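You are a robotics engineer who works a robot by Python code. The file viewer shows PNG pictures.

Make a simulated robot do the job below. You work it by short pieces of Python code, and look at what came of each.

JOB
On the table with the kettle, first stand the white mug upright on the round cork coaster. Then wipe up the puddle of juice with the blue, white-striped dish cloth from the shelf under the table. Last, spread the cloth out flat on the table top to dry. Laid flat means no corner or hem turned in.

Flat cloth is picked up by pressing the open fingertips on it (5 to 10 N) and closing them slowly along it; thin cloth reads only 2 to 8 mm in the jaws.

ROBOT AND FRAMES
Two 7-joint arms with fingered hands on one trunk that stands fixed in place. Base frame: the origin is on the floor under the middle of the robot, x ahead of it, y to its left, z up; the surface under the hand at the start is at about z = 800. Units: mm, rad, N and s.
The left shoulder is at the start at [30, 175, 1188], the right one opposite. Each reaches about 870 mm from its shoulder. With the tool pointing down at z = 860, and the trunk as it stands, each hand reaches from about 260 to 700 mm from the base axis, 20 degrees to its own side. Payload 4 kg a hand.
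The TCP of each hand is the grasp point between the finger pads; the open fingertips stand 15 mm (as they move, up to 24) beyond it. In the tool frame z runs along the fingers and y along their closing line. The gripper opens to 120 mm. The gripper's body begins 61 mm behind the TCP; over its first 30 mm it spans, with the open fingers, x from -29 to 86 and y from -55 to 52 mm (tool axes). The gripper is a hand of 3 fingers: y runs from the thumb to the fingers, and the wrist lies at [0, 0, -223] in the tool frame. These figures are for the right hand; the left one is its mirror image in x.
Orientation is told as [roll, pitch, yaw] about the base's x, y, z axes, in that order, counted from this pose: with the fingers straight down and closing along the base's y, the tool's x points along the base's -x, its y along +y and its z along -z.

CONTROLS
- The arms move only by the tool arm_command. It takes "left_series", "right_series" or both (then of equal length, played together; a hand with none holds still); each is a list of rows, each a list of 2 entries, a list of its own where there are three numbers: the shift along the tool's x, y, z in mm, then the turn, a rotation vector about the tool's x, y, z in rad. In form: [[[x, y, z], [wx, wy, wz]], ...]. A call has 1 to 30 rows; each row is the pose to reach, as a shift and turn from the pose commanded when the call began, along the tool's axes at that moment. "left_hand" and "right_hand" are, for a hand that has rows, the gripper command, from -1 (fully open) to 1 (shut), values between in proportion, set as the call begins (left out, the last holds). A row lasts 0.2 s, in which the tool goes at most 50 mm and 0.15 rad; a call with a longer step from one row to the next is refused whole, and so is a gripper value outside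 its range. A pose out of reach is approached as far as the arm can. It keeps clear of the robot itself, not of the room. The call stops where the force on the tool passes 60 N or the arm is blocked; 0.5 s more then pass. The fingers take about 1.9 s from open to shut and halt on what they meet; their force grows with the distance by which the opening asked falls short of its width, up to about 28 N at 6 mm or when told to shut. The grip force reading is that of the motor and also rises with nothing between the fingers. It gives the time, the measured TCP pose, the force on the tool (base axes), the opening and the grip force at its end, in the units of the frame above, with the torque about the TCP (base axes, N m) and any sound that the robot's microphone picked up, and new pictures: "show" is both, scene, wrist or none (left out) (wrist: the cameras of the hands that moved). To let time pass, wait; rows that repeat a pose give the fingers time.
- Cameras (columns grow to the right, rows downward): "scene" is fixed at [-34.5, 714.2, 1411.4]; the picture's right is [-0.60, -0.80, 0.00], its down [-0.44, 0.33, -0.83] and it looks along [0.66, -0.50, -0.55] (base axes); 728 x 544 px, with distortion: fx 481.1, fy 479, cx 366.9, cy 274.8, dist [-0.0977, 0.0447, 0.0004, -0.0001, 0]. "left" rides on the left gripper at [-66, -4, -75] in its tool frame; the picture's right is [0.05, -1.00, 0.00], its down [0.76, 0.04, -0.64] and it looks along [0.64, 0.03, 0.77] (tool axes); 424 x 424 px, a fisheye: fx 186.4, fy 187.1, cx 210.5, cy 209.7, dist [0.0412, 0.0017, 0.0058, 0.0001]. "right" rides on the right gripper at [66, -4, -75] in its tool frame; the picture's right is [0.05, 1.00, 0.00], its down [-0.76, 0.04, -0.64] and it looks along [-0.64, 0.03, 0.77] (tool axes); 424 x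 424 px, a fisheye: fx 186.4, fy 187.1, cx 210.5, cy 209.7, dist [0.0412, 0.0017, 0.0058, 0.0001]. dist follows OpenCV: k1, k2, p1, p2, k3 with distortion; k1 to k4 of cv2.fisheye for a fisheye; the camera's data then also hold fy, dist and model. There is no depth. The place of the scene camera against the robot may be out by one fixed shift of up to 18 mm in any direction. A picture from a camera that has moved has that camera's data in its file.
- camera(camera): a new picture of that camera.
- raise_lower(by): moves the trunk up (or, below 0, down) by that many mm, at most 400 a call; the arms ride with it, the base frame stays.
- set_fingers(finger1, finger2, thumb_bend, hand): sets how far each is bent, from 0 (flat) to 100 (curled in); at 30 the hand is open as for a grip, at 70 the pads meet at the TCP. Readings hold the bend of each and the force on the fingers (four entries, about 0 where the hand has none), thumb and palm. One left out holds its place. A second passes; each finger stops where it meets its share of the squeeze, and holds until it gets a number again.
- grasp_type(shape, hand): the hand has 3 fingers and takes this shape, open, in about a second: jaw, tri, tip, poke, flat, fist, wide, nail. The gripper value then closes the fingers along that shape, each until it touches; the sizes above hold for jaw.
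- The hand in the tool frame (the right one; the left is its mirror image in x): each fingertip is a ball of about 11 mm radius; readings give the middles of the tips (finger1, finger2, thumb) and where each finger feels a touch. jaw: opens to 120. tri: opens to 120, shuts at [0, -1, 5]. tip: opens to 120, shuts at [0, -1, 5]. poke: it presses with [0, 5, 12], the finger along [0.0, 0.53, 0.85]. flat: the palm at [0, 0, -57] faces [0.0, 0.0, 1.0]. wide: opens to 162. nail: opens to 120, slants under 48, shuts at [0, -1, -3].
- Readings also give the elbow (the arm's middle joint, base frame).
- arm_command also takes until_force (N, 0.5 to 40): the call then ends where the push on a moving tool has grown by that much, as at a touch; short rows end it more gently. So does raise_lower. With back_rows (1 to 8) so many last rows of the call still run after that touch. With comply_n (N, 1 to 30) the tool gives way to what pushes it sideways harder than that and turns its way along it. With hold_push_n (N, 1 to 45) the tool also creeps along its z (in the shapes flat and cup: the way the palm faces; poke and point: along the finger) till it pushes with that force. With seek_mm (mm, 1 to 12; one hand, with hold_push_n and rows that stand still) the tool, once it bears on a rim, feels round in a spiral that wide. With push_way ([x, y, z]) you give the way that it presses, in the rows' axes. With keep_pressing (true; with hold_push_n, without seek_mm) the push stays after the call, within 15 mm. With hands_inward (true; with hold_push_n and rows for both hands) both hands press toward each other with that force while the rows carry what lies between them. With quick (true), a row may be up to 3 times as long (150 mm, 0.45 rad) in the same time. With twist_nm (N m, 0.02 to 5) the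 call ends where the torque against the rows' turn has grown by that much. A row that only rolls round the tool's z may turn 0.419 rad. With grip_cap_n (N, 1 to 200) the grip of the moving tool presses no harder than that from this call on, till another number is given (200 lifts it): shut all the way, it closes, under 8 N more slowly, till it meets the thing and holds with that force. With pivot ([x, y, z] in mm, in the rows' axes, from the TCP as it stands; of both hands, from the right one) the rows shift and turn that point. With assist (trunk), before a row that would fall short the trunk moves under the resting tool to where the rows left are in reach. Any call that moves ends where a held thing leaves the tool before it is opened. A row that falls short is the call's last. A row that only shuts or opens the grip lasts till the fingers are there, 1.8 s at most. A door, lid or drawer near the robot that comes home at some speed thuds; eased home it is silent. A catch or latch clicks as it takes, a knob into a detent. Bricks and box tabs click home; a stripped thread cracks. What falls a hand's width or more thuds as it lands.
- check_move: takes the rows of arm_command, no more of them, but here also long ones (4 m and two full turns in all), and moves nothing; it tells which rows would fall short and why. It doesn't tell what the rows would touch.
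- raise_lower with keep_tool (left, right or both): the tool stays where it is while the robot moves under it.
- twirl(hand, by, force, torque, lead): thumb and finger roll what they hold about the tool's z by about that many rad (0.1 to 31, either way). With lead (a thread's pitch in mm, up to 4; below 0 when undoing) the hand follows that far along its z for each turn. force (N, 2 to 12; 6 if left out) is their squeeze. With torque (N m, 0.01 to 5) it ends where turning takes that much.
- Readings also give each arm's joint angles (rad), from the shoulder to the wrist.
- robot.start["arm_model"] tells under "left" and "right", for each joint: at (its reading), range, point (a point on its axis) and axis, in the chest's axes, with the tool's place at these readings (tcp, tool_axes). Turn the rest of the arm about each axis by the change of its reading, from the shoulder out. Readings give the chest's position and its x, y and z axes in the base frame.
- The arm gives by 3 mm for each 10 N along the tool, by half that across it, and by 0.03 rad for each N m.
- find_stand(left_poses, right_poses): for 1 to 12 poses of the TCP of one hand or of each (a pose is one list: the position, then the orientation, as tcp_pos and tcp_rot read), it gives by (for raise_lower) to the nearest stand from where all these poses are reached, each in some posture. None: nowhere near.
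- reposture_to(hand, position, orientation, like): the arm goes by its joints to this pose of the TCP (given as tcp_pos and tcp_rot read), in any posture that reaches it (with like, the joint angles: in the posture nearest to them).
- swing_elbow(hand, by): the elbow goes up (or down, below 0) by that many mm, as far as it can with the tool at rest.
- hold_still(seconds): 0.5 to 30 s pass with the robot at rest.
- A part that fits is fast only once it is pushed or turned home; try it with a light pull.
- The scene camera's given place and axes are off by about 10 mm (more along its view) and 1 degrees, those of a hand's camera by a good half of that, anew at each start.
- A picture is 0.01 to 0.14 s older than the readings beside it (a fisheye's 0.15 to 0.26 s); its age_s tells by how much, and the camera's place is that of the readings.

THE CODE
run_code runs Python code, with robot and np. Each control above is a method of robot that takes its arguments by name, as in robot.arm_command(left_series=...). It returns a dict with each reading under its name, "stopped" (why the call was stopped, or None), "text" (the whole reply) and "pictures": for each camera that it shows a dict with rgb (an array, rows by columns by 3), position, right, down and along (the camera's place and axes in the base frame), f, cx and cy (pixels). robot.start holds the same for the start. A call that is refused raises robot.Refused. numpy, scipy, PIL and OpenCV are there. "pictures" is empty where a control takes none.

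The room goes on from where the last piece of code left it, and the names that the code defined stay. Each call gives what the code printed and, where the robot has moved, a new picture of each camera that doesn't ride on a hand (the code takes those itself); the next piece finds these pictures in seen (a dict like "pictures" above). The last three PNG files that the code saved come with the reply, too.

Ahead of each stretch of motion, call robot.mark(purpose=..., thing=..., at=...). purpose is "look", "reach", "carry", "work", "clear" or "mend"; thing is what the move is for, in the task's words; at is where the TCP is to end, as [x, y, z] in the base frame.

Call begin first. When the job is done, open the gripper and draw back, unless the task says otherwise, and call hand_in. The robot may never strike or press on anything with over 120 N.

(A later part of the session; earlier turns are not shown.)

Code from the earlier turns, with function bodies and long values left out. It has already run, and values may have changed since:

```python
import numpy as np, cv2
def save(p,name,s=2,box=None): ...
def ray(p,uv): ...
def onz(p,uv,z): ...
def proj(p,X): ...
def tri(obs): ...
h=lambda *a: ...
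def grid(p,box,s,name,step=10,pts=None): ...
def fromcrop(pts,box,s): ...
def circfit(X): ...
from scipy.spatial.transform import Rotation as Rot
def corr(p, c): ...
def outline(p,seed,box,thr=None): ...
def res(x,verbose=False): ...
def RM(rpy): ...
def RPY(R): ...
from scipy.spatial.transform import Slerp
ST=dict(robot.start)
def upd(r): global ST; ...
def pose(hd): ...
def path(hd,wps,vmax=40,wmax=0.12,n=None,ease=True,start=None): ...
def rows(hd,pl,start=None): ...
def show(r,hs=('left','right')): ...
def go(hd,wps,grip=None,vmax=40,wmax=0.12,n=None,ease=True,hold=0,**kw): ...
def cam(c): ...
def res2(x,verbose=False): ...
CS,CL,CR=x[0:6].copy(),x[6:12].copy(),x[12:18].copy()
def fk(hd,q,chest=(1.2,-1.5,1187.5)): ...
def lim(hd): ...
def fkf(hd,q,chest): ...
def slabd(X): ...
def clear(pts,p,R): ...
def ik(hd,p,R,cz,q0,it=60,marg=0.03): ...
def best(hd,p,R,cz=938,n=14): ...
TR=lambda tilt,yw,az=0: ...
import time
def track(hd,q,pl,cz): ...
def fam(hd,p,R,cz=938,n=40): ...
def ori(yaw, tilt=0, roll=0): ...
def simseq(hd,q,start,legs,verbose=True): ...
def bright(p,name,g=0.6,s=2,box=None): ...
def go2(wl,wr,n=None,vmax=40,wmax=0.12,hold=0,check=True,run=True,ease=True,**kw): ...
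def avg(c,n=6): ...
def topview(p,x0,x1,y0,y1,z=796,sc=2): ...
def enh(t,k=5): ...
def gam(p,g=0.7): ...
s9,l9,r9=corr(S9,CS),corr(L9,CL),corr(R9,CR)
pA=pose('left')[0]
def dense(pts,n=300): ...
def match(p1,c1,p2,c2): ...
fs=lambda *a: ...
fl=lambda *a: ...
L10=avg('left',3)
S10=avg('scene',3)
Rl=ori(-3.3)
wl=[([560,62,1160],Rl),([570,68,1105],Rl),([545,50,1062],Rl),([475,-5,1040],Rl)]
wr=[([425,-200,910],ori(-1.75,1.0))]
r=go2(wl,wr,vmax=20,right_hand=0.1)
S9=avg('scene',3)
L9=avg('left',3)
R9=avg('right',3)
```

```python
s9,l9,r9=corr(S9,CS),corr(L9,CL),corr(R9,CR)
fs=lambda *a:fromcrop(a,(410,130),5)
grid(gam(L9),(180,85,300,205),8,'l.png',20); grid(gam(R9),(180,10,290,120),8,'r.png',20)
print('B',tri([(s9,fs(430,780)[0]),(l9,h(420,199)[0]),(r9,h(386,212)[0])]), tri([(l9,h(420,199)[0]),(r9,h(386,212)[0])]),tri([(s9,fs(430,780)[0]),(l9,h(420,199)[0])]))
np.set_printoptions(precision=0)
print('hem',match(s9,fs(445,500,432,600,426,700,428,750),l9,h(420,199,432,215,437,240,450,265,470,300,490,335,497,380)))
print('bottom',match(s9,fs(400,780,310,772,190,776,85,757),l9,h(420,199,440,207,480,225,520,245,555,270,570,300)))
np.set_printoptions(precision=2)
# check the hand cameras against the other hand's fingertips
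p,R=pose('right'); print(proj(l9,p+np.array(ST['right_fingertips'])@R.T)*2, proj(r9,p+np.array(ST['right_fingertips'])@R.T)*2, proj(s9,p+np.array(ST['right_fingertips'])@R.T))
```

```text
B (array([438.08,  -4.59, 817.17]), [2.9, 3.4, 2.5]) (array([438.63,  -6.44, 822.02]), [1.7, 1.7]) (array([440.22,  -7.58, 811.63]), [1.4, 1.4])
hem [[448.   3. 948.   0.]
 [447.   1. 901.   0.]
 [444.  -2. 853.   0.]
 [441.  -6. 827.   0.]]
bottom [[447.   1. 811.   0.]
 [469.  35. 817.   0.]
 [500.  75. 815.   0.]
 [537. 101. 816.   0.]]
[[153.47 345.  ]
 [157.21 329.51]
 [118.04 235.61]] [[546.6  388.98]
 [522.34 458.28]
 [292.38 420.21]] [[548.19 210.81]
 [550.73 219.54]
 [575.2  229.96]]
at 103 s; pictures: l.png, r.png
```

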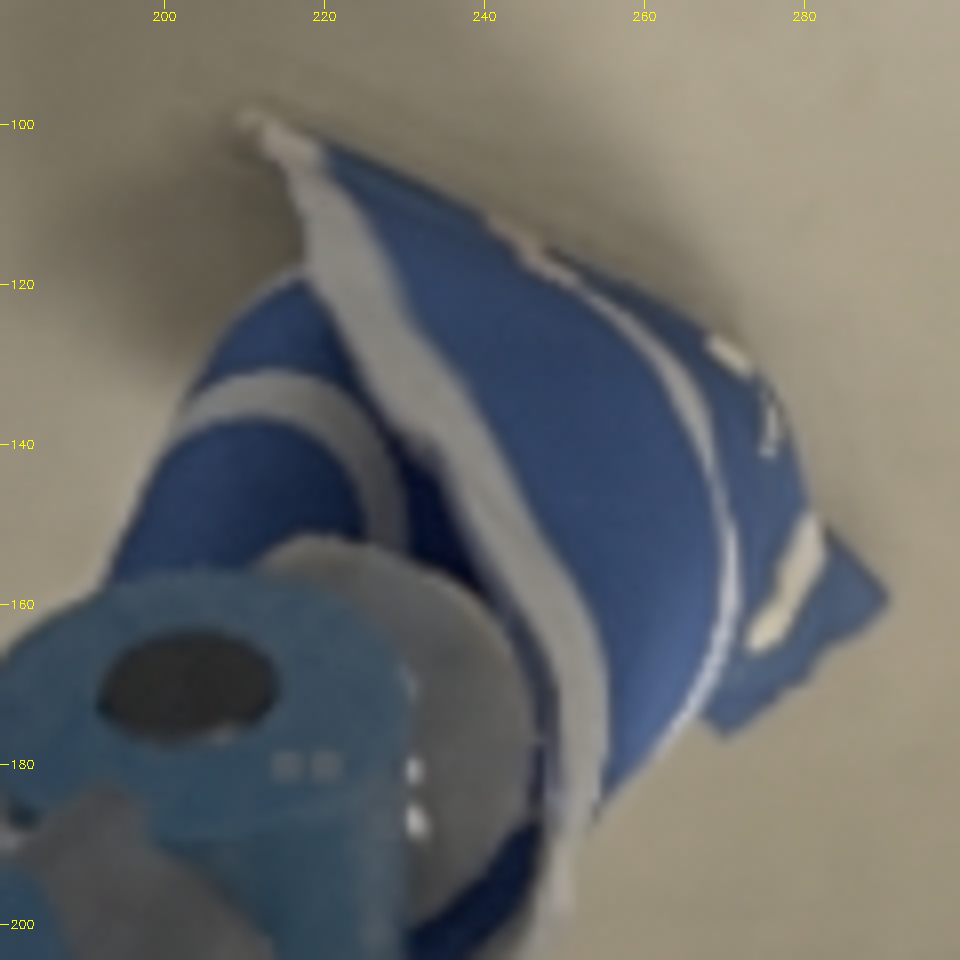

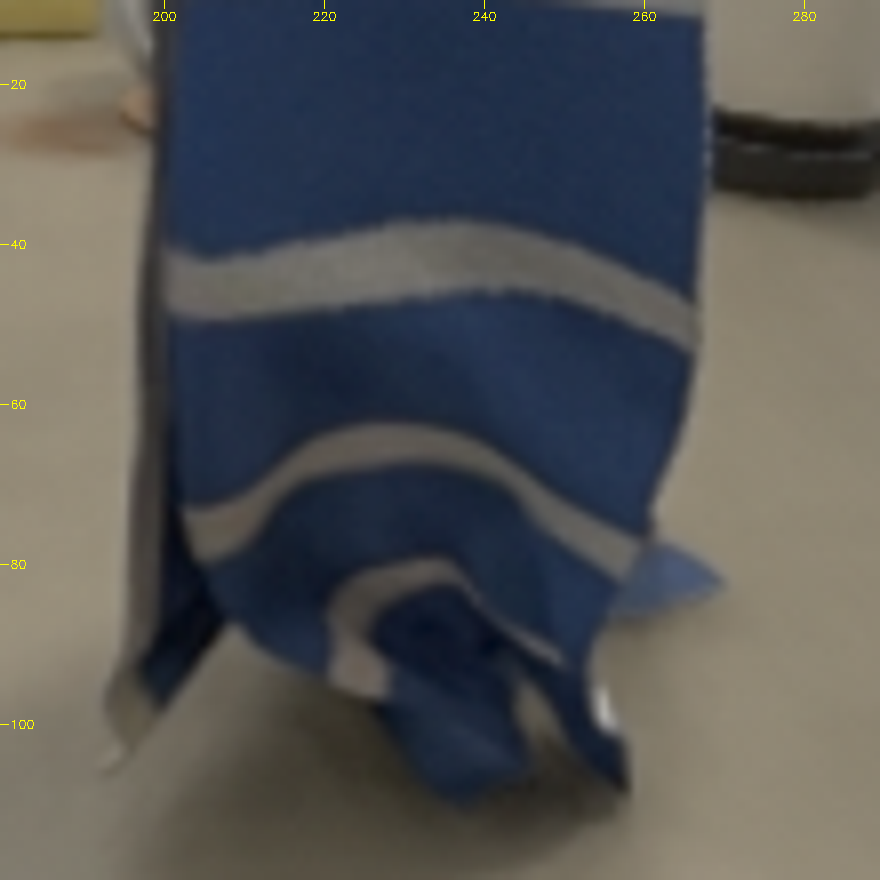

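```python
pA=pose('left')[0]
def onsph(p,uv,c,rad):
    d=ray(p,[uv])[0]; o=p['position']; b=d@(c-o); D=b*b-((c-o)@(c-o)-rad**2)
    return [(o+d*(b+sg*np.sqrt(max(D,0)))).round() for sg in (-1,1)]
for nm,rad,uvs in (('s4',140,[(201,45),(215,44),(235,41),(266,50)]),('s5',192,[(203,76),(213,72),(228,64),(259,80)]),('s6',243,[(224,93),(224,84),(234,80)])):
    for uv in uvs: print(nm,uv,onsph(r9,uv,pA,rad))
print('s4 left',onsph(l9,(216,119),pA,140),'s3',onsph(l9,(212,134),pA,88),onsph(l9,(202,139),pA,88))
print(onz(r9,[(237,110),(258,108)],800))
```

```text
s4 (201, 45) [array([ 433., -116.,  966.]), array([452.,  21., 906.])]
s4 (215, 44) [array([ 440., -120.,  968.]), array([471.,  26., 905.])]
s4 (235, 41) [array([ 450., -125.,  972.]), array([498.,  30., 908.])]
s4 (266, 50) [array([ 469., -125.,  968.]), array([530.,  -2., 912.])]
s5 (203, 76) [array([ 424., -182.,  985.]), array([456.,  26., 853.])]
s5 (213, 72) [array([ 427., -184.,  987.]), array([473.,  35., 853.])]
s5 (228, 64) [array([ 430., -186.,  991.]), array([499.,  51., 859.])]
s5 (259, 80) [array([ 439., -186.,  986.]), array([536.,   5., 859.])]
s6 (224, 93) [array([ 414., -240., 1024.]), array([497.,  44., 804.])]
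s6 (224, 84) [array([ 414., -240., 1023.]), array([501.,  64., 810.])]
s6 (234, 80) [array([ 414., -240., 1022.]), array([520.,  70., 814.])]
s4 left [array([ 399.,    6., 1158.]), array([455.,  -1., 903.])] s3 [array([ 413.,    4., 1102.]), array([456.,  -6., 955.])] [array([ 413.,    4., 1102.]), array([458., -15., 955.])]
[[510.95   1.33 800.  ]
 [550.11   5.85 800.  ]]
at 103 s; pictures: none, as the robot has not moved
```

```python
Rg=ori(-2.08,1.25); G=np.array([453,11,842.]); zt_=Rg[:,2]
pre=G-zt_*50
wps=[(G-zt_*120+[0,0,5],Rg),(pre,Rg)]
pl=path('right',wps,vmax=25); Q=track('right',ST['right_joint angles'],pl,ST['chest position'][2]); print(Q[-1][0],Q[-1][2][3],Q[-1][2][5],max(a[1] for a in Q))
c=robot.check_move(right_series=rows('right',pl+[(G,Rg)]))['text']; print(c)
robot.mark(purpose='reach',thing='dish cloth corner',at=G.tolist())
r=go('right',wps,vmax=25,grip=0.45); print(r['right_fingertips'])
S9=avg('scene',3); L9=avg('left',3); R9=avg('right',3)
grid(gam(S9),(430,170,590,330),5,'s.png',20); grid(gam(L9),(120,40,300,200),5,'l.png',20); grid(gam(R9),(100,60,330,290),4,'r.png',20)
```

```text
[ 1.2   1.65  0.74  1.94  0.93  0.1  -1.61] [ 171.45 -438.98 1073.92] [ 326.85 -214.81  928.  ] 0.0005359911191738511
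every row is in reach
right fingertips at the last pose, as now bent (base frame): [[488.0, 1.0, 855.0], [483.0, -7.0, 827.0], [419.0, 33.0, 841.0]]
t 108.4 stopped None
right tcp_pos=[429.8, -29.4, 859.2] tcp_rot=[0.007, 1.249, -2.073] wrist_force=[0.4, -0.1, 0.8] opening=33.1 grasp_force=0.0 elbow=[169.8, -436.5, 1072.5] finger forces=[0.0, 0.0, 0.0, 0.0, 0.0, 0.0]
[[14.5, 27.1, 5.4], [-15.3, 26.2, 4.9], [0.3, -27.7, 2.8]]
at 109 s; pictures: scene, s.png, l.png, r.png
```

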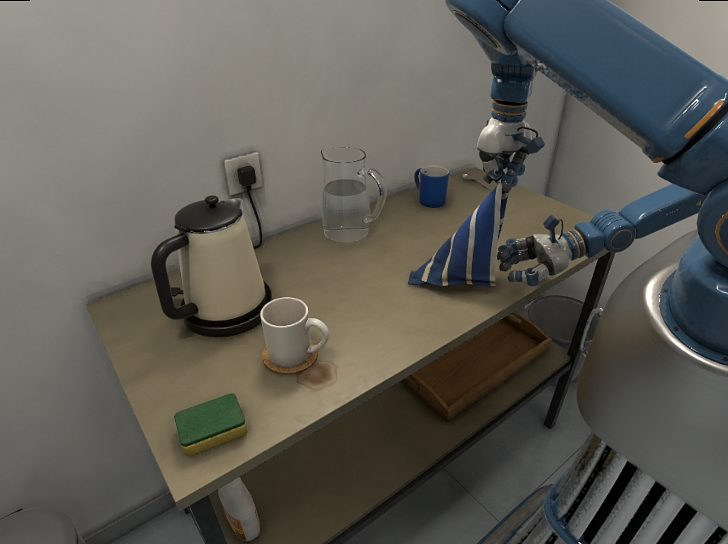

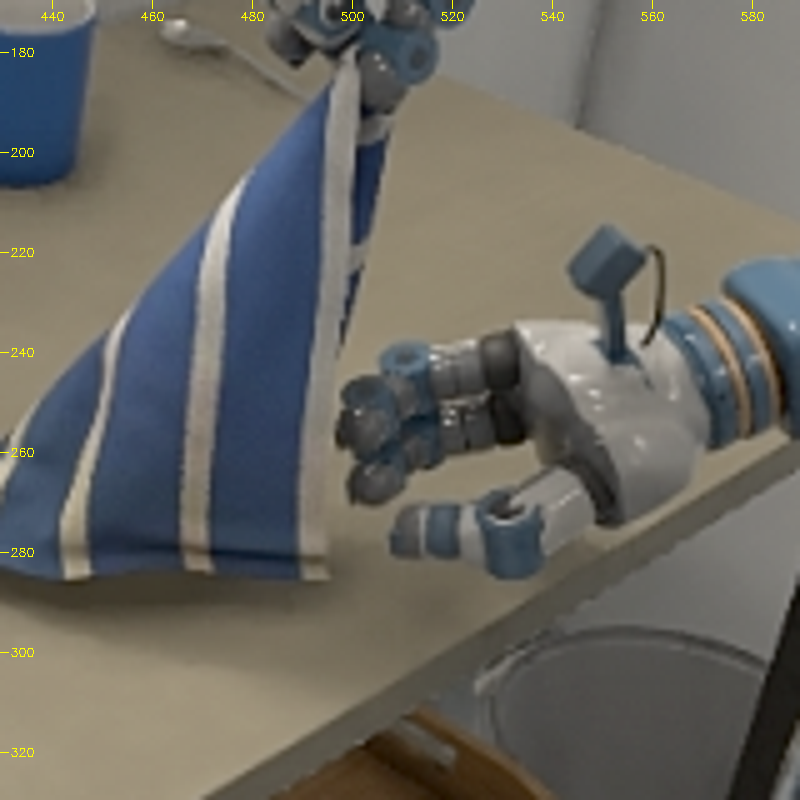

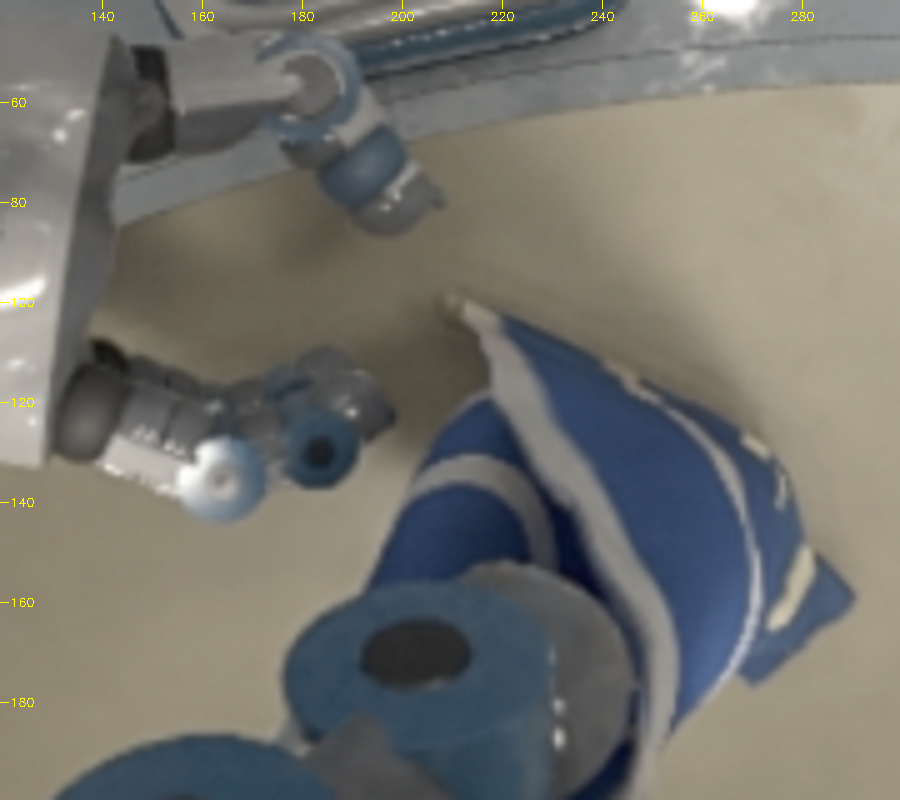

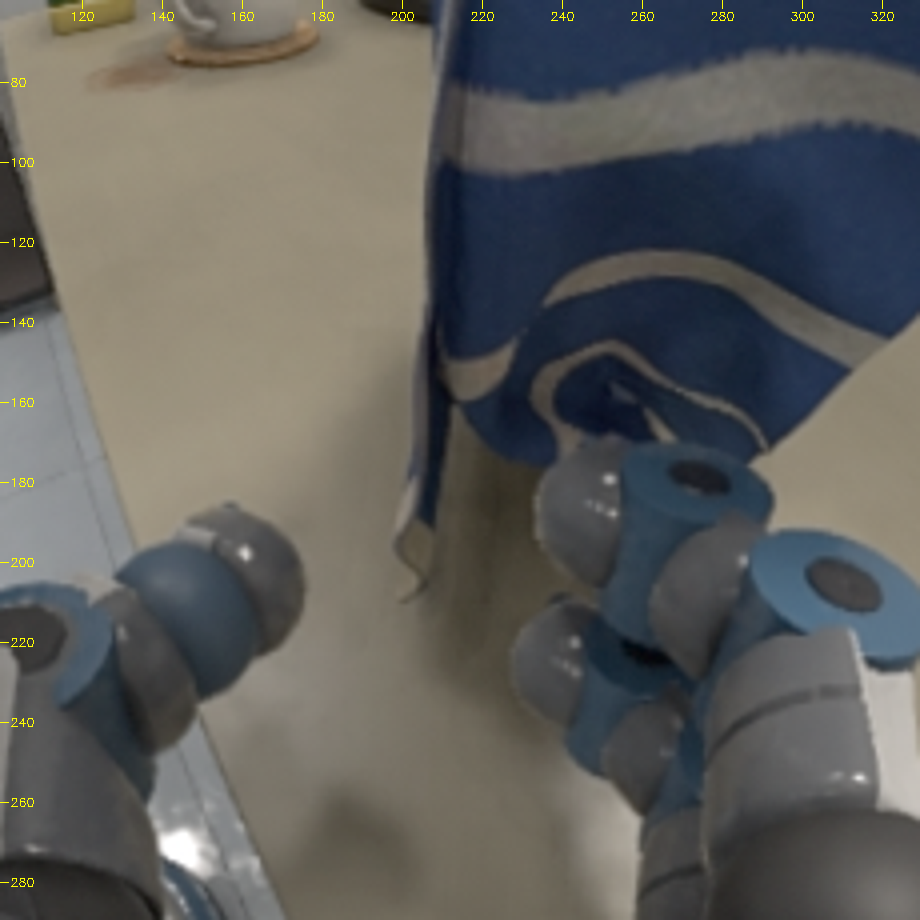

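```python
r9b=corr(R9,CR); l9b=corr(L9,CL); s9b=corr(S9,CS)
p,R=pose('right'); tl=lambda X:(R.T@(X-p))
for nm,a,b in (('B',(193,106),(200,209.5)),('s5 fold',(204,76),(214,155)),('s5 top',(229,65),(268,125)),('s4',(201,45),(213,92)),('s6',(235,81),(252,146))):
    X,e=tri([(r9,a),(r9b,b)]); print(nm,X,e,'tool',tl(X))
X,e=tri([(l9b,(210,99.5)),(r9b,(200,209.5)),(s9b,(495.5,285.5))]); print(X,e,tl(X))
print('thumb',tri([(l9b,(197.5,79.5)),(s9b,(513,276))]),p+R@np.array(ST['right_fingertips'][2]))
print('G tool',tl(G))
```

```text
B [437.93  -1.46 817.08] [0.2, 0.2] tool [-30.97  -6.6   40.22]
s5 fold [455.44  11.41 862.06] [0.2, 0.2] tool [17.93  2.52 44.76]
s5 top [484.6   -4.76 890.22] [1.7, 1.7] tool [44.6  35.92 35.95]
s4 [450.09   9.97 911.56] [1.0, 1.0] tool [63.68 -1.34 25.44]
s6 [506.98  25.35 843.21] [0.9, 0.9] tool [11.76 40.69 86.11]
[438.49  -4.12 816.5 ] [3.6, 2.8, 2.7] [-32.18  -4.83  38.46]
thumb (array([407.22, -15.26, 851.2 ]), [0.6, 0.6]) [406.95 -13.5  858.54]
G tool [-1.59  0.54 49.63]
at 109 s; pictures: none, as the robot has not moved
```

```python
G=p+R@np.array([-7,-4,43.]); print(G)
r=go('right',[(G,Rg)],n=5,grip=0.63); print(r['right_fingertips'])
S9=avg('scene',2); L9=avg('left',2); R9=avg('right',2)
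grid(gam(S9),(450,220,560,310),8,'s.png',20); grid(gam(L9),(160,60,280,170),7,'l.png',20); grid(gam(R9),(130,100,300,290),5,'r.png',20)
```

```text
[445.14   6.22 838.95]
t 113.6 stopped None
right tcp_pos=[444.0, 6.6, 837.7] tcp_rot=[0.009, 1.249, -2.071] wrist_force=[0.3, 0.6, -0.8] opening=23.0 grasp_force=0.2 elbow=[181.7, -405.0, 1041.5] finger forces=[0.0, 0.0, 0.0, 0.1, 0.0, 0.1]
[[15.7, 22.2, 4.9], [-15.4, 22.1, 5.7], [-0.3, -23.6, 3.2]]
at 114 s; pictures: scene, s.png, l.png, r.png
```

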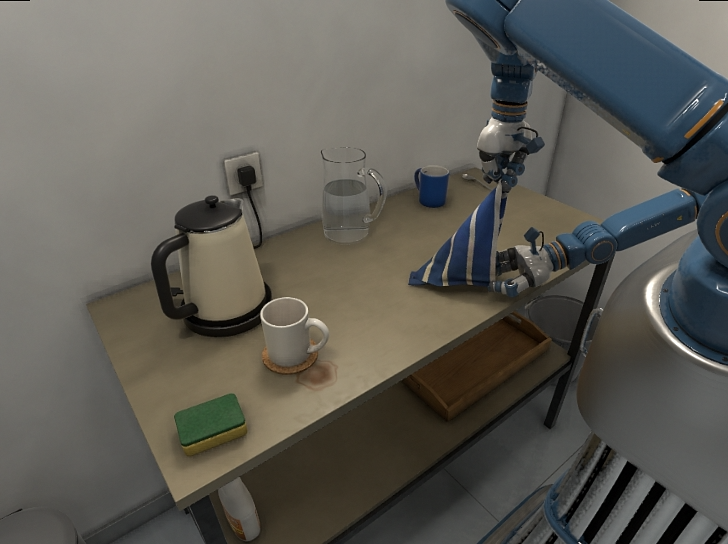

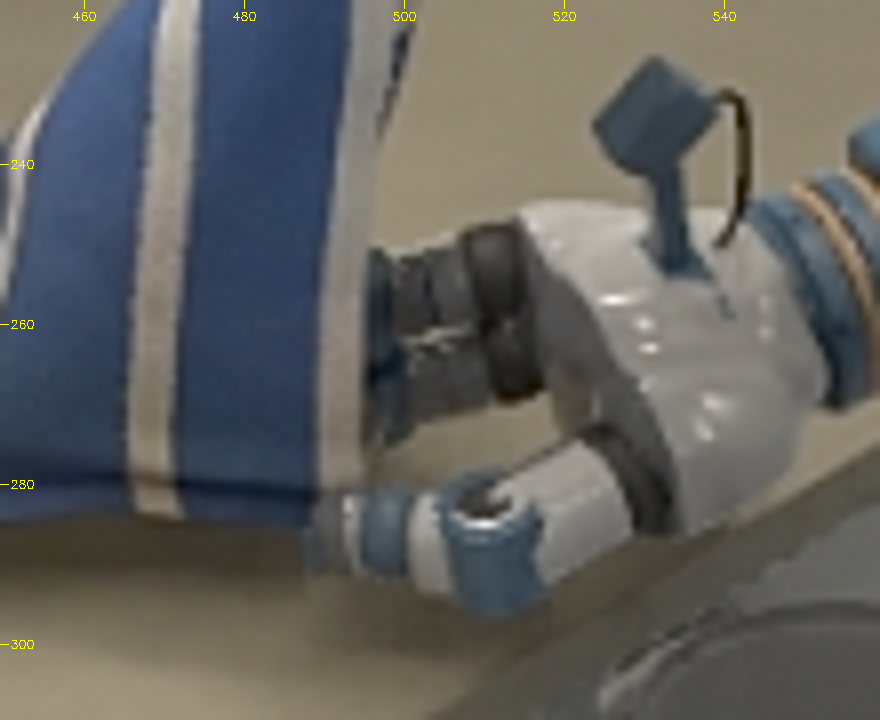

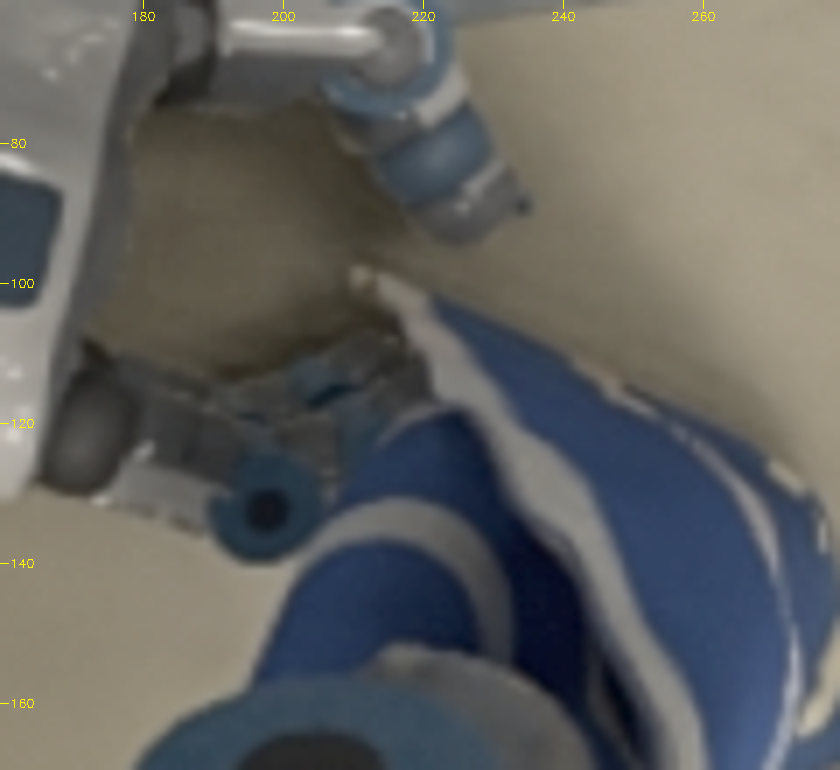

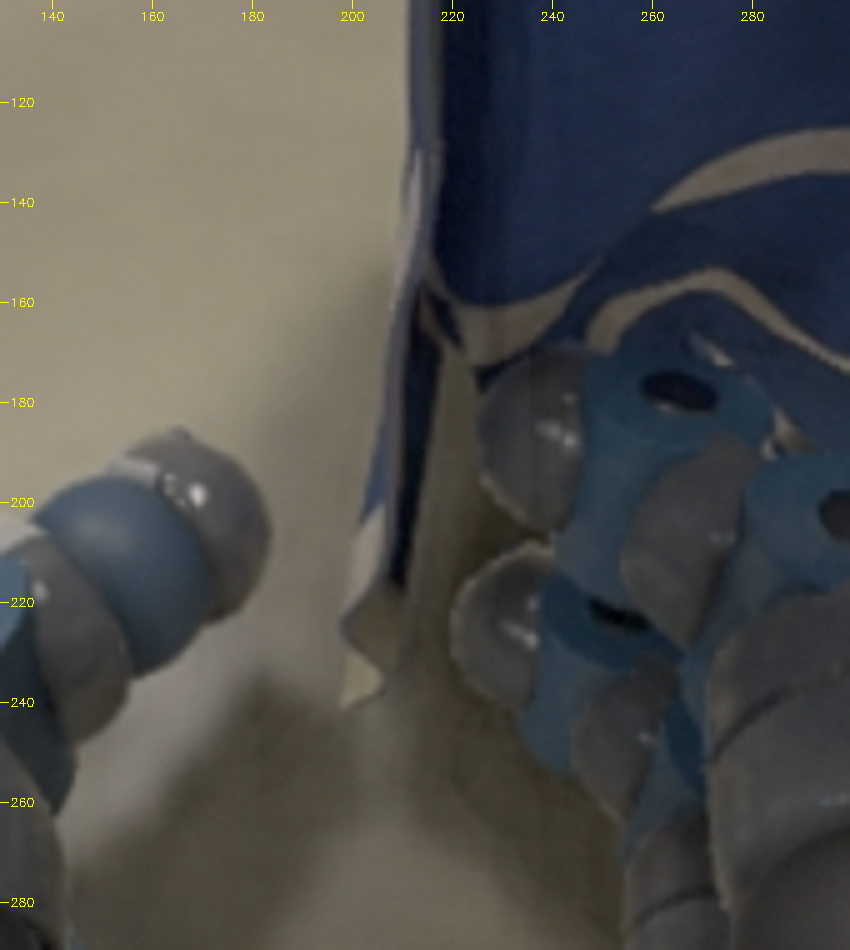

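```python
r=upd(robot.arm_command(right_series=[[[0,0,2],[0,0,0]]]+[[[0,0,3],[0,0,0]]]*5,right_hand=1,grip_cap_n=14)); show(r,('right',)); print(r['right_fingertips'])
S9=avg('scene',2); L9=avg('left',2); R9=avg('right',2)
grid(gam(S9),(450,220,560,310),8,'s.png',20); grid(gam(L9),(160,60,280,170),7,'l.png',20); grid(gam(R9),(130,100,300,290),5,'r.png',20)
print(robot.camera(camera='right')['text'][:900])
```

```text
t 118.9 stopped None
right tcp_pos=[445.6, 9.9, 836.6] tcp_rot=[0.007, 1.249, -2.073] wrist_force=[0.3, -0.3, -0.1] opening=0.0 grasp_force=5.0 elbow=[182.7, -409.0, 1040.3] finger forces=[0.0, 0.0, 0.1, 0.1, 0.1, 0.0]
[[16.0, 7.7, 6.9], [-16.1, 9.6, 7.0], [0.1, -6.2, 5.1]]
taken
at 120 s; pictures: scene, s.png, l.png, r.png
```

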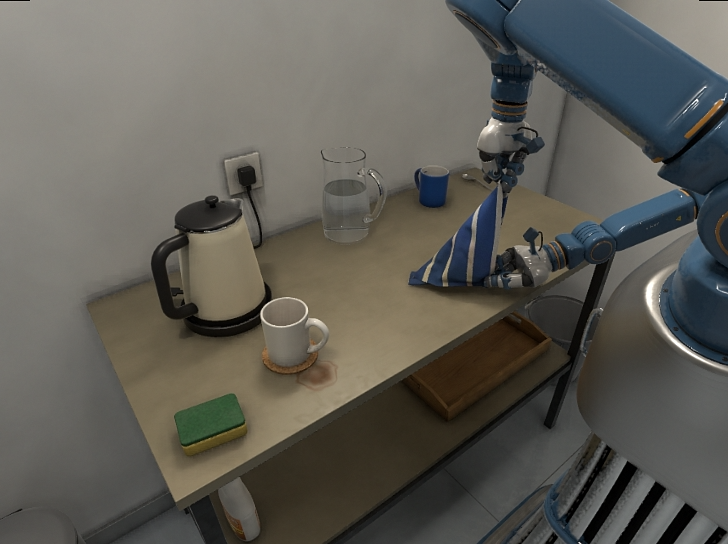

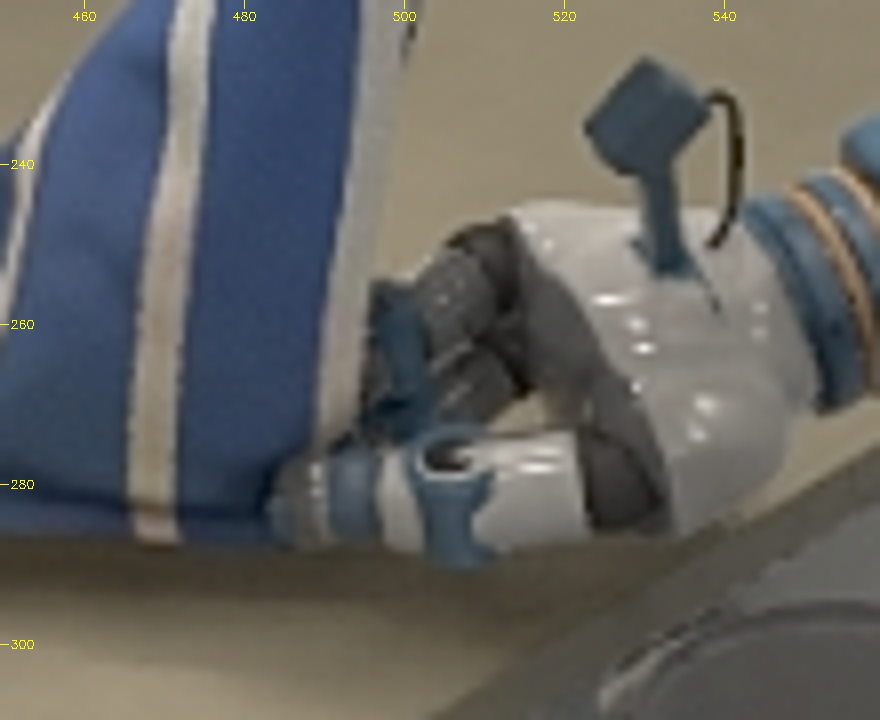

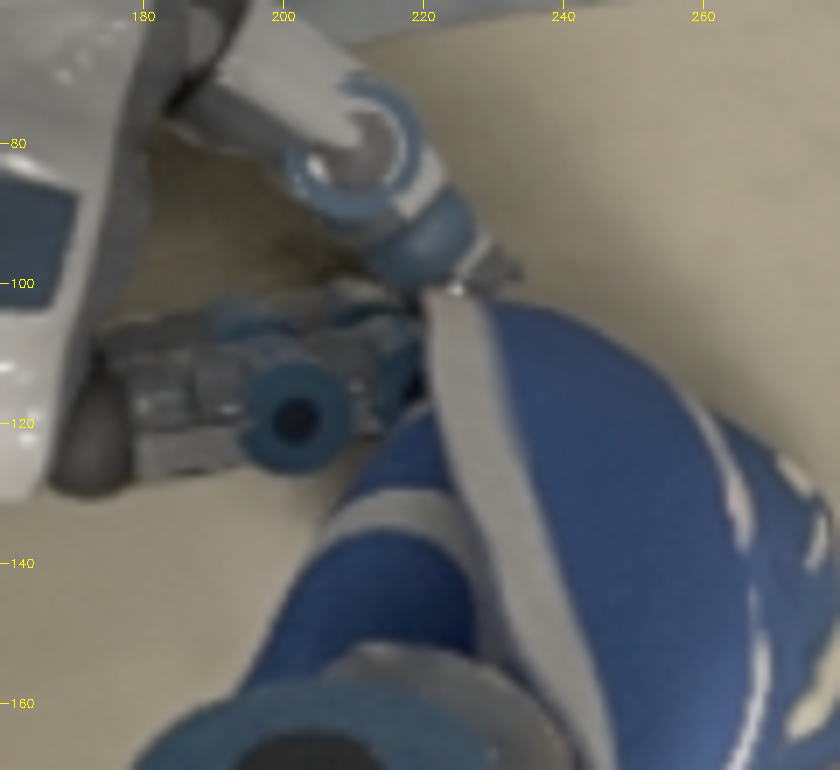

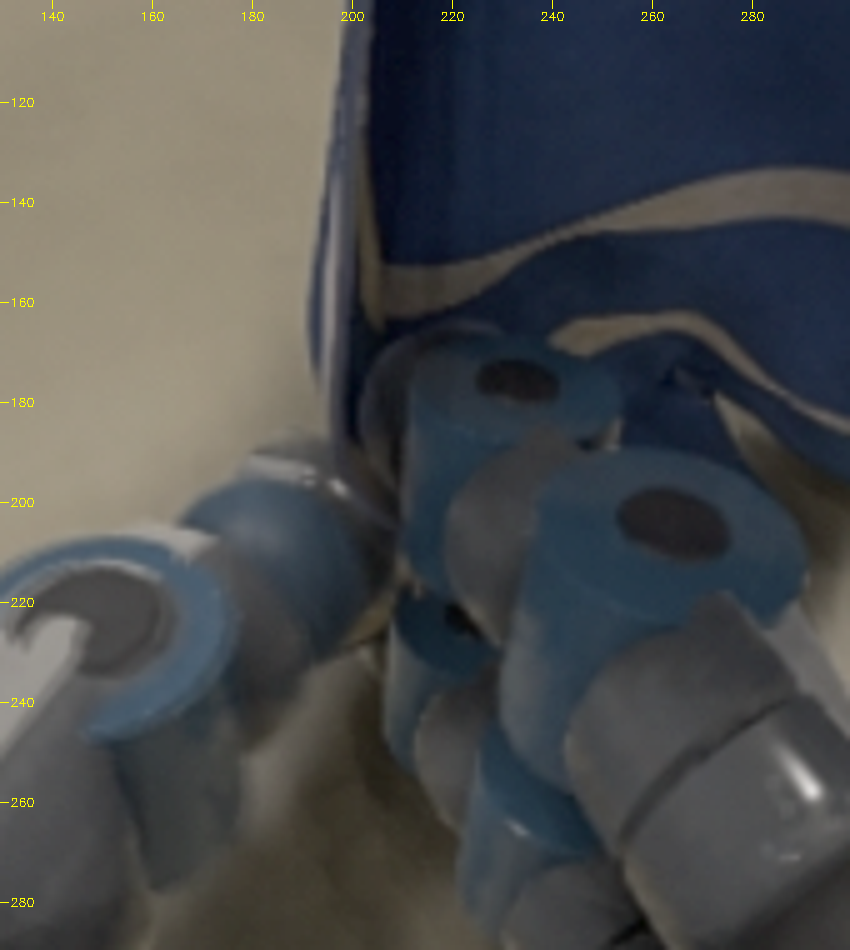

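```python
pL,RL=pose('left'); pR,RR=pose('right')
def ease(n):
    v=np.ones(n); v[0]=v[-1]=.3; v[1]=v[-2]=.7; return np.cumsum(v)/v.sum()
n=22; U=ease(n)
L1p=np.array([590,30,1135.]); RL1=ori(-2.2); RR1=ori(-1.57,0.0,0.0)
d0=(pR-pL); D0=np.linalg.norm(d0); d0/=D0; d1=np.array([0,-1,0.]); dm=np.array([-0.3,-0.68,-0.68])
sl_l=Slerp([0,1],Rot.from_matrix([RL,RL1])); sl_r=Slerp([0,1],Rot.from_matrix([RR,RR1]))
pl=[];pr=[]
for u_ in U:
    d=(1-u_)**2*d0+2*u_*(1-u_)*dm*1.2+u_**2*d1; d/=np.linalg.norm(d)
    a=pL+(L1p-pL)*np.array([u_**1.5,u_,u_]); D=D0+(196-D0)*min(1,u_*4)
    pl.append((a,sl_l(u_).as_matrix())); pr.append((a+d*D,sl_r(u_).as_matrix()))
def chk(pl,pr):
    cz=ST['chest position'][2]
    for hd,pp in (('left',pl),('right',pr)):
        Q=track(hd,ST[hd+'_joint angles'],pp,cz); print(hd,len(pp),Q[-1][0],'el',Q[-1][2][3].round(),'wr',Q[-1][2][5].round(),'err',round(max(b[1] for b in Q),4),'maxdq',np.abs(np.diff([b[0] for b in Q],axis=0)).max().round(2))
    a=dict(left_series=rows('left',pl),right_series=rows('right',pr))
    c=robot.check_move(**a)['text']; print(c); return a,c
a,c=chk(pl,pr)
print([round(np.linalg.norm((x[0]+x[1]@[-70,0,-75])-(y[0]+y[1]@[70,0,-75]))) for x,y in zip(pl,pr)])
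print([y[0].round().tolist() for y in pr[::3]])
```

```text
left 22 [-0.03  1.03  0.61  1.04 -0.84  1.43  0.03] el [ 330.  196. 1376.] wr [ 590.   30. 1358.] err 0.001 maxdq 0.06
right 22 [-0.47  0.91 -0.73  1.17  0.22  1.21 -0.11] el [ 291. -141. 1434.] wr [ 590. -166. 1358.] err 0.0009 maxdq 0.17
every row is in reach
left fingertips at the last pose, as now bent (base frame): [[573.0, 12.0, 1136.0], [595.0, 51.0, 1140.0], [594.0, 27.0, 1140.0]]
right fingertips at the last pose, as now bent (base frame): [[599.0, -151.0, 1128.0], [599.0, -184.0, 1128.0], [585.0, -168.0, 1131.0]]
[193, 191, 187, 182, 177, 171, 167, 162, 156, 150, 144, 138, 131, 125, 118, 111, 104, 97, 91, 85, 82, 81]
[[444.0, 5.0, 839.0], [441.0, -37.0, 862.0], [448.0, -77.0, 897.0], [464.0, -112.0, 937.0], [488.0, -138.0, 983.0], [520.0, -157.0, 1036.0], [560.0, -167.0, 1094.0], [590.0, -166.0, 1135.0]]
at 123 s; pictures: scene
```

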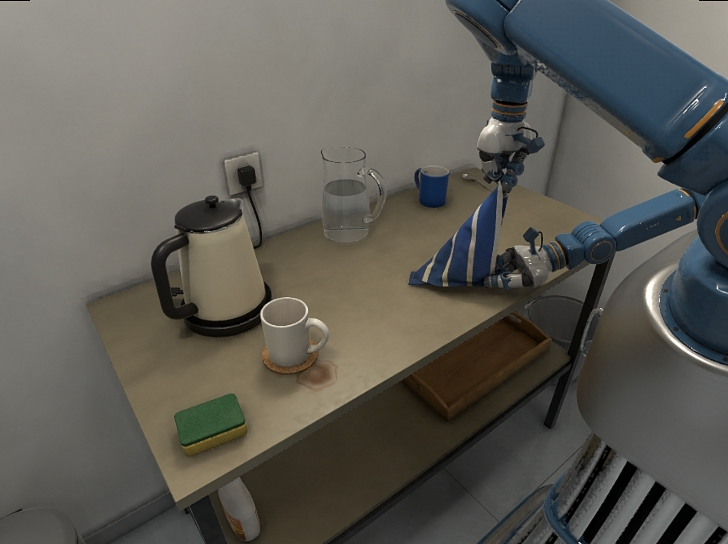

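```python
robot.mark(purpose='carry',thing='dish cloth',at=[590,-166,1135])
r=upd(robot.arm_command(**a)); show(r); print(r['left_fingertips'],r['right_fingertips'])
time.sleep(1.5)
S9=avg('scene',2); L9=avg('left',2); R9=avg('right',2)
grid(gam(S9),(380,60,580,300),4,'s.png',20); save(gam(L9),'l.png'); save(gam(R9),'r.png')
```

```text
t 128.3 stopped None
left tcp_pos=[590.2, 29.9, 1137.1] tcp_rot=[0.004, 0.001, -2.202] wrist_force=[0.2, 0.2, 0.5] opening=0.0 grasp_force=12.8 elbow=[330.5, 195.8, 1383.4] finger forces=[0.0, 0.0, 0.0, 0.1, 0.0, 0.0]
right tcp_pos=[591.0, -167.2, 1134.5] tcp_rot=[-0.001, 0.0, -1.571] wrist_force=[0.3, -0.5, 0.6] opening=0.0 grasp_force=14.2 elbow=[289.8, -146.3, 1437.6] finger forces=[0.0, 0.0, 0.0, 0.1, 0.0, 0.1]
[[-24.6, -1.7, 1.3], [20.1, -7.8, -2.8], [0.1, 4.9, -2.1]] [[16.8, 9.2, 7.3], [-17.4, 8.4, 7.7], [0.3, -4.0, 4.4]]
at 130 s; pictures: scene, s.png, l.png, r.png
```

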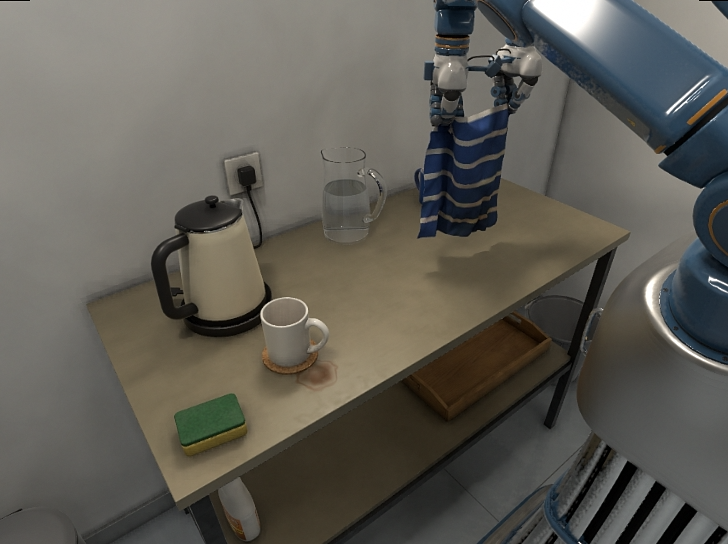

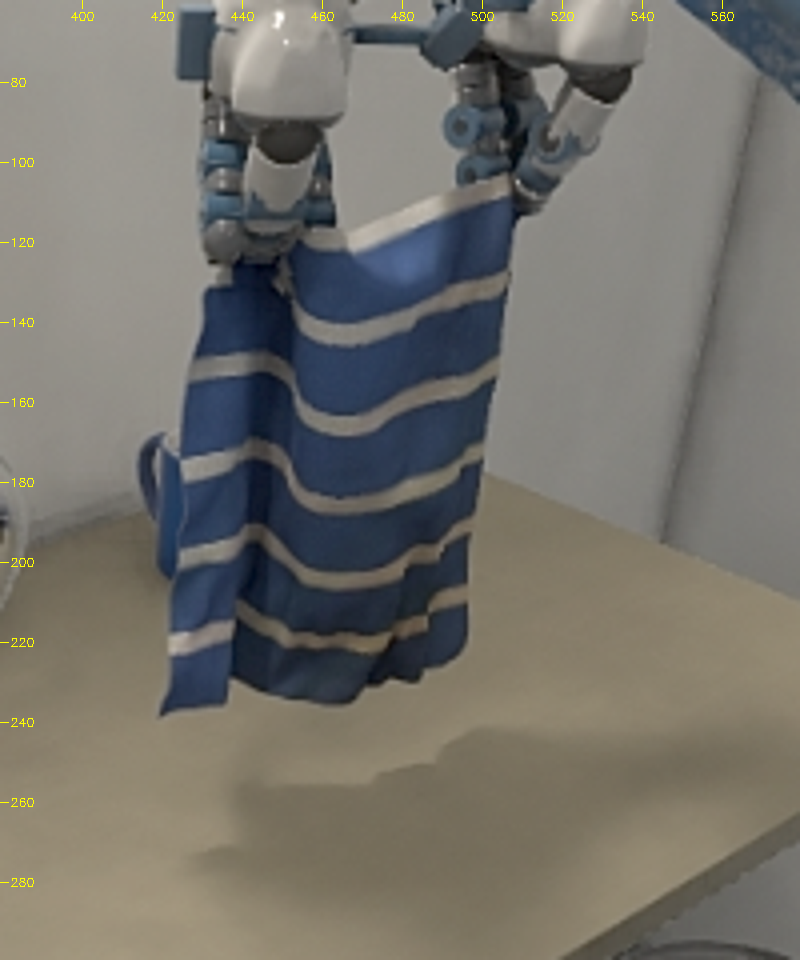

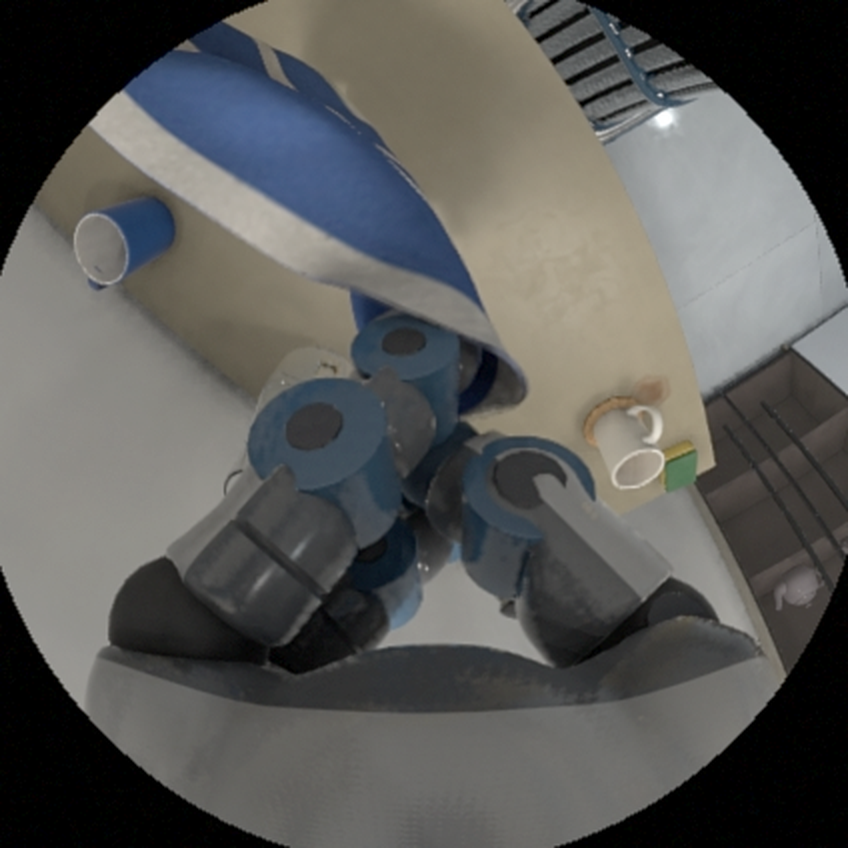

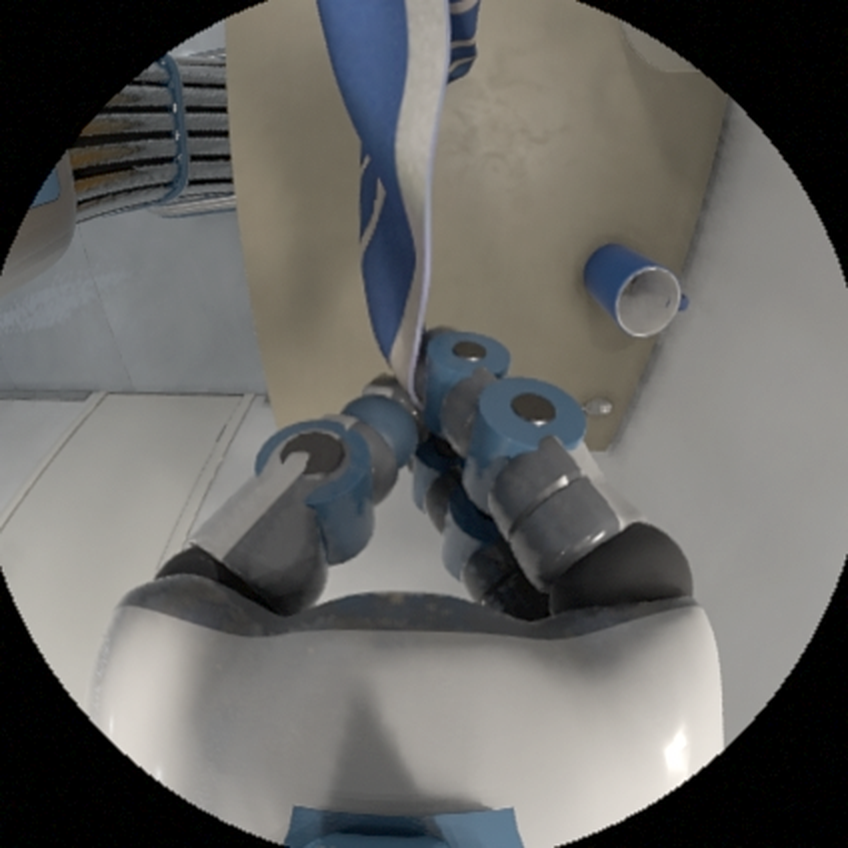

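```python
s9=corr(S9,CS)
def onx(p,uv,x):
    d=ray(p,[uv])[0]; o=p['position']; return (o+d*((x-o[0])/d[0])).round()
for uv in ((419.5,238.5),(437,235),(462,235),(484,229),(496,222)): print(uv,[onx(s9,uv,x) for x in (570,590,610)])
# pitcher handle from scene and the earlier right-hand view
print('handle',onz(s9,[(386,190)],900),onz(s9,[(386,190)],930), 'pitcher near',onz(s9,[(347,242),(368,236),(325,236)],796),'mug',onz(s9,[(433,207)],796))
Ty=lambda a:Rot.from_euler('y',-a).as_matrix()
RLf=ori(-2.1); RRf=ori(-1.57)
yL,yR=10,-194
wl=[([670,18,1130],Ty(0.35)@RLf),([735,yL,1100],Ty(0.62)@RLf)]
wr=[([665,-182,1130],Ty(0.35)@RRf),([728,yR,1100],Ty(0.62)@RRf)]
n=11
pl1=path('left',wl,n=n); pr1=path('right',wr,n=n)
wl2=[([695,yL,1062],Ty(0.55)@RLf),([612,yL,985],Ty(0.35)@RLf),([525,yL,905],Ty(0.12)@RLf),([468,yL,858],RLf),([432,yL,842],RLf)]
wr2=[([686,yR,1062],Ty(0.62)@RRf),([600,yR,985],Ty(0.62)@RRf),([512,yR,905],Ty(0.6)@RRf),([455,yR,858],Ty(0.6)@RRf),([420,yR,838],Ty(0.6)@RRf)]
pl2=path('left',wl2,n=19,start=pl1[-1],wmax=1); pr2=path('right',wr2,n=19,start=pr1[-1],wmax=1)
a,c=chk(pl1+pl2,pr1+pr2)
print([round(np.linalg.norm(x[0]-y[0])) for x,y in zip(pl1+pl2,pr1+pr2)])
```

```text
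(419.5, 238.5) [array([570.,  98., 904.]), array([590.,  78., 887.]), array([610.,  58., 871.])]
(437, 235) [array([570.,  46., 894.]), array([590.,  25., 877.]), array([610.,   3., 860.])]
(462, 235) [array([570., -36., 865.]), array([590., -60., 847.]), array([610., -84., 829.])]
(484, 229) [array([ 570., -113.,  854.]), array([ 590., -140.,  836.]), array([ 610., -167.,  817.])]
(496, 222) [array([ 570., -156.,  859.]), array([ 590., -184.,  840.]), array([ 610., -212.,  822.])]
handle [[800.26  -2.37 900.  ]] [[751.03  38.96 930.  ]] pitcher near [[796.83 122.49 796.  ]
 [788.26  63.51 796.  ]
 [854.76 149.32 796.  ]] mug [[ 804.43 -179.31  796.  ]]
left 30 [-0.02  1.23  0.26  1.76 -1.28  0.63  0.81] el [ 356.  186. 1308.] wr [ 432.   10. 1065.] err 0.0008 maxdq 0.08
right 30 [ 0.13  1.12 -0.18  2.27  0.04 -0.9  -0.3 ] el [ 342. -259. 1320.] wr [ 294. -194. 1022.] err 0.0006 maxdq 0.1
every row is in reach
left fingertips at the last pose, as now bent (base frame): [[418.0, -10.0, 840.0], [436.0, 32.0, 844.0], [437.0, 8.0, 843.0]]
right fingertips at the last pose, as now bent (base frame): [[430.0, -177.0, 838.0], [430.0, -211.0, 837.0], [418.0, -194.0, 833.0]]
[197, 198, 198, 199, 199, 200, 201, 202, 203, 204, 204, 204, 204, 204, 204, 204, 204, 204, 204, 204, 204, 204, 204, 204, 204, 204, 204, 204, 204, 204]
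at 133 s; pictures: scene
```

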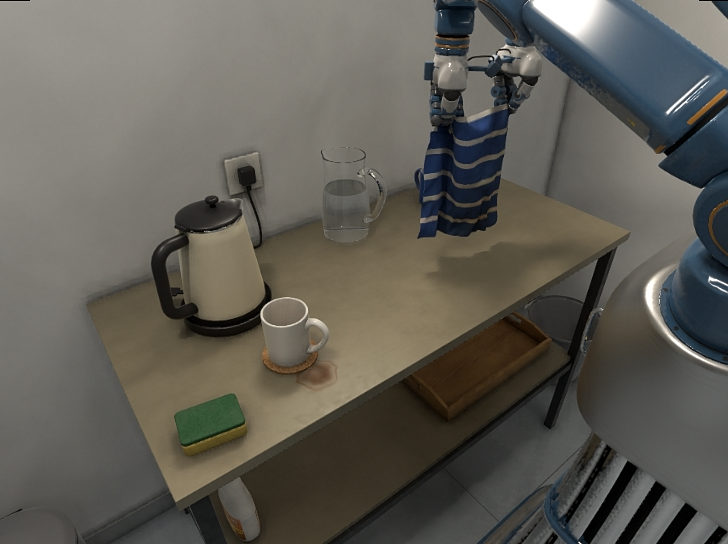

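```python
yL,yR=-30,-233
wl=[([665,-2,1120],Ty(0.35)@RLf),([728,yL,1075],Ty(0.62)@RLf)]
wr=[([665,-202,1132],Ty(0.35)@RRf),([730,yR,1104],Ty(0.62)@RRf)]
pl1=path('left',wl,n=11); pr1=path('right',wr,n=11)
wl2=[([690,yL,1042],Ty(0.55)@RLf),([608,yL,972],Ty(0.35)@RLf),([522,yL,900],Ty(0.12)@RLf),([466,yL,858],RLf),([430,yL,843],RLf)]
wr2=[([686,yR,1066],Ty(0.62)@RRf),([600,yR,988],Ty(0.62)@RRf),([512,yR,907],Ty(0.6)@RRf),([455,yR,859],Ty(0.6)@RRf),([419,yR,838],Ty(0.6)@RRf)]
pl2=path('left',wl2,n=19,start=pl1[-1],wmax=1); pr2=path('right',wr2,n=19,start=pr1[-1],wmax=1)
a,c=chk(pl1+pl2,pr1+pr2); D=[round(np.linalg.norm(x[0]-y[0])) for x,y in zip(pl1+pl2,pr1+pr2)]; print(D)
assert 'every row' in c and max(D)<209
robot.mark(purpose='work',thing='dish cloth',at=[430,yL,843])
r=upd(robot.arm_command(**a)); show(r); print(r['left_fingertips'],r['right_fingertips'])
S9=avg('scene',2); L9=avg('left',2); R9=avg('right',2)
grid(gam(S9),(380,160,620,330),4,'s.png',20); save(gam(L9),'l.png'); save(gam(R9),'r.png')
```

```text
left 30 [-0.09  1.28  0.29  1.7  -1.25  0.66  0.84] el [ 358.  158. 1301.] wr [ 430.  -30. 1066.] err 0.0009 maxdq 0.08
right 30 [ 0.34  1.06 -0.1   2.26 -0.02 -0.85 -0.45] el [ 319. -322. 1317.] wr [ 293. -233. 1022.] err 0.0007 maxdq 0.11
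every row is in reach
left fingertips at the last pose, as now bent (base frame): [[416.0, -50.0, 841.0], [434.0, -8.0, 845.0], [435.0, -32.0, 844.0]]
right fingertips at the last pose, as now bent (base frame): [[429.0, -216.0, 838.0], [429.0, -250.0, 837.0], [417.0, -233.0, 833.0]]
[197, 198, 198, 199, 200, 201, 202, 203, 204, 205, 205, 205, 205, 205, 205, 204, 204, 204, 204, 204, 204, 204, 203, 203, 203, 203, 203, 203, 203, 203]
t 143.2 stopped None
left tcp_pos=[430.6, -28.1, 842.3] tcp_rot=[-0.003, 0.0, -2.098] wrist_force=[-0.4, -0.3, 0.5] opening=0.0 grasp_force=12.4 elbow=[356.2, 161.7, 1299.1] finger forces=[0.0, 0.0, 0.0, 0.1, 0.0, 0.0]
right tcp_pos=[418.6, -233.8, 837.7] tcp_rot=[0.602, 0.004, -1.571] wrist_force=[0.6, 0.1, -0.3] opening=0.0 grasp_force=13.7 elbow=[315.2, -327.8, 1316.2] finger forces=[0.0, 0.0, 0.0, 0.0, 0.1, 0.1]
[[-25.0, -3.2, -0.2], [20.1, -7.8, -2.8], [-0.1, 4.7, -2.6]] [[16.8, 9.2, 7.3], [-17.4, 8.4, 7.7], [0.3, -4.0, 4.4]]
at 144 s; pictures: scene, s.png, l.png, r.png
```

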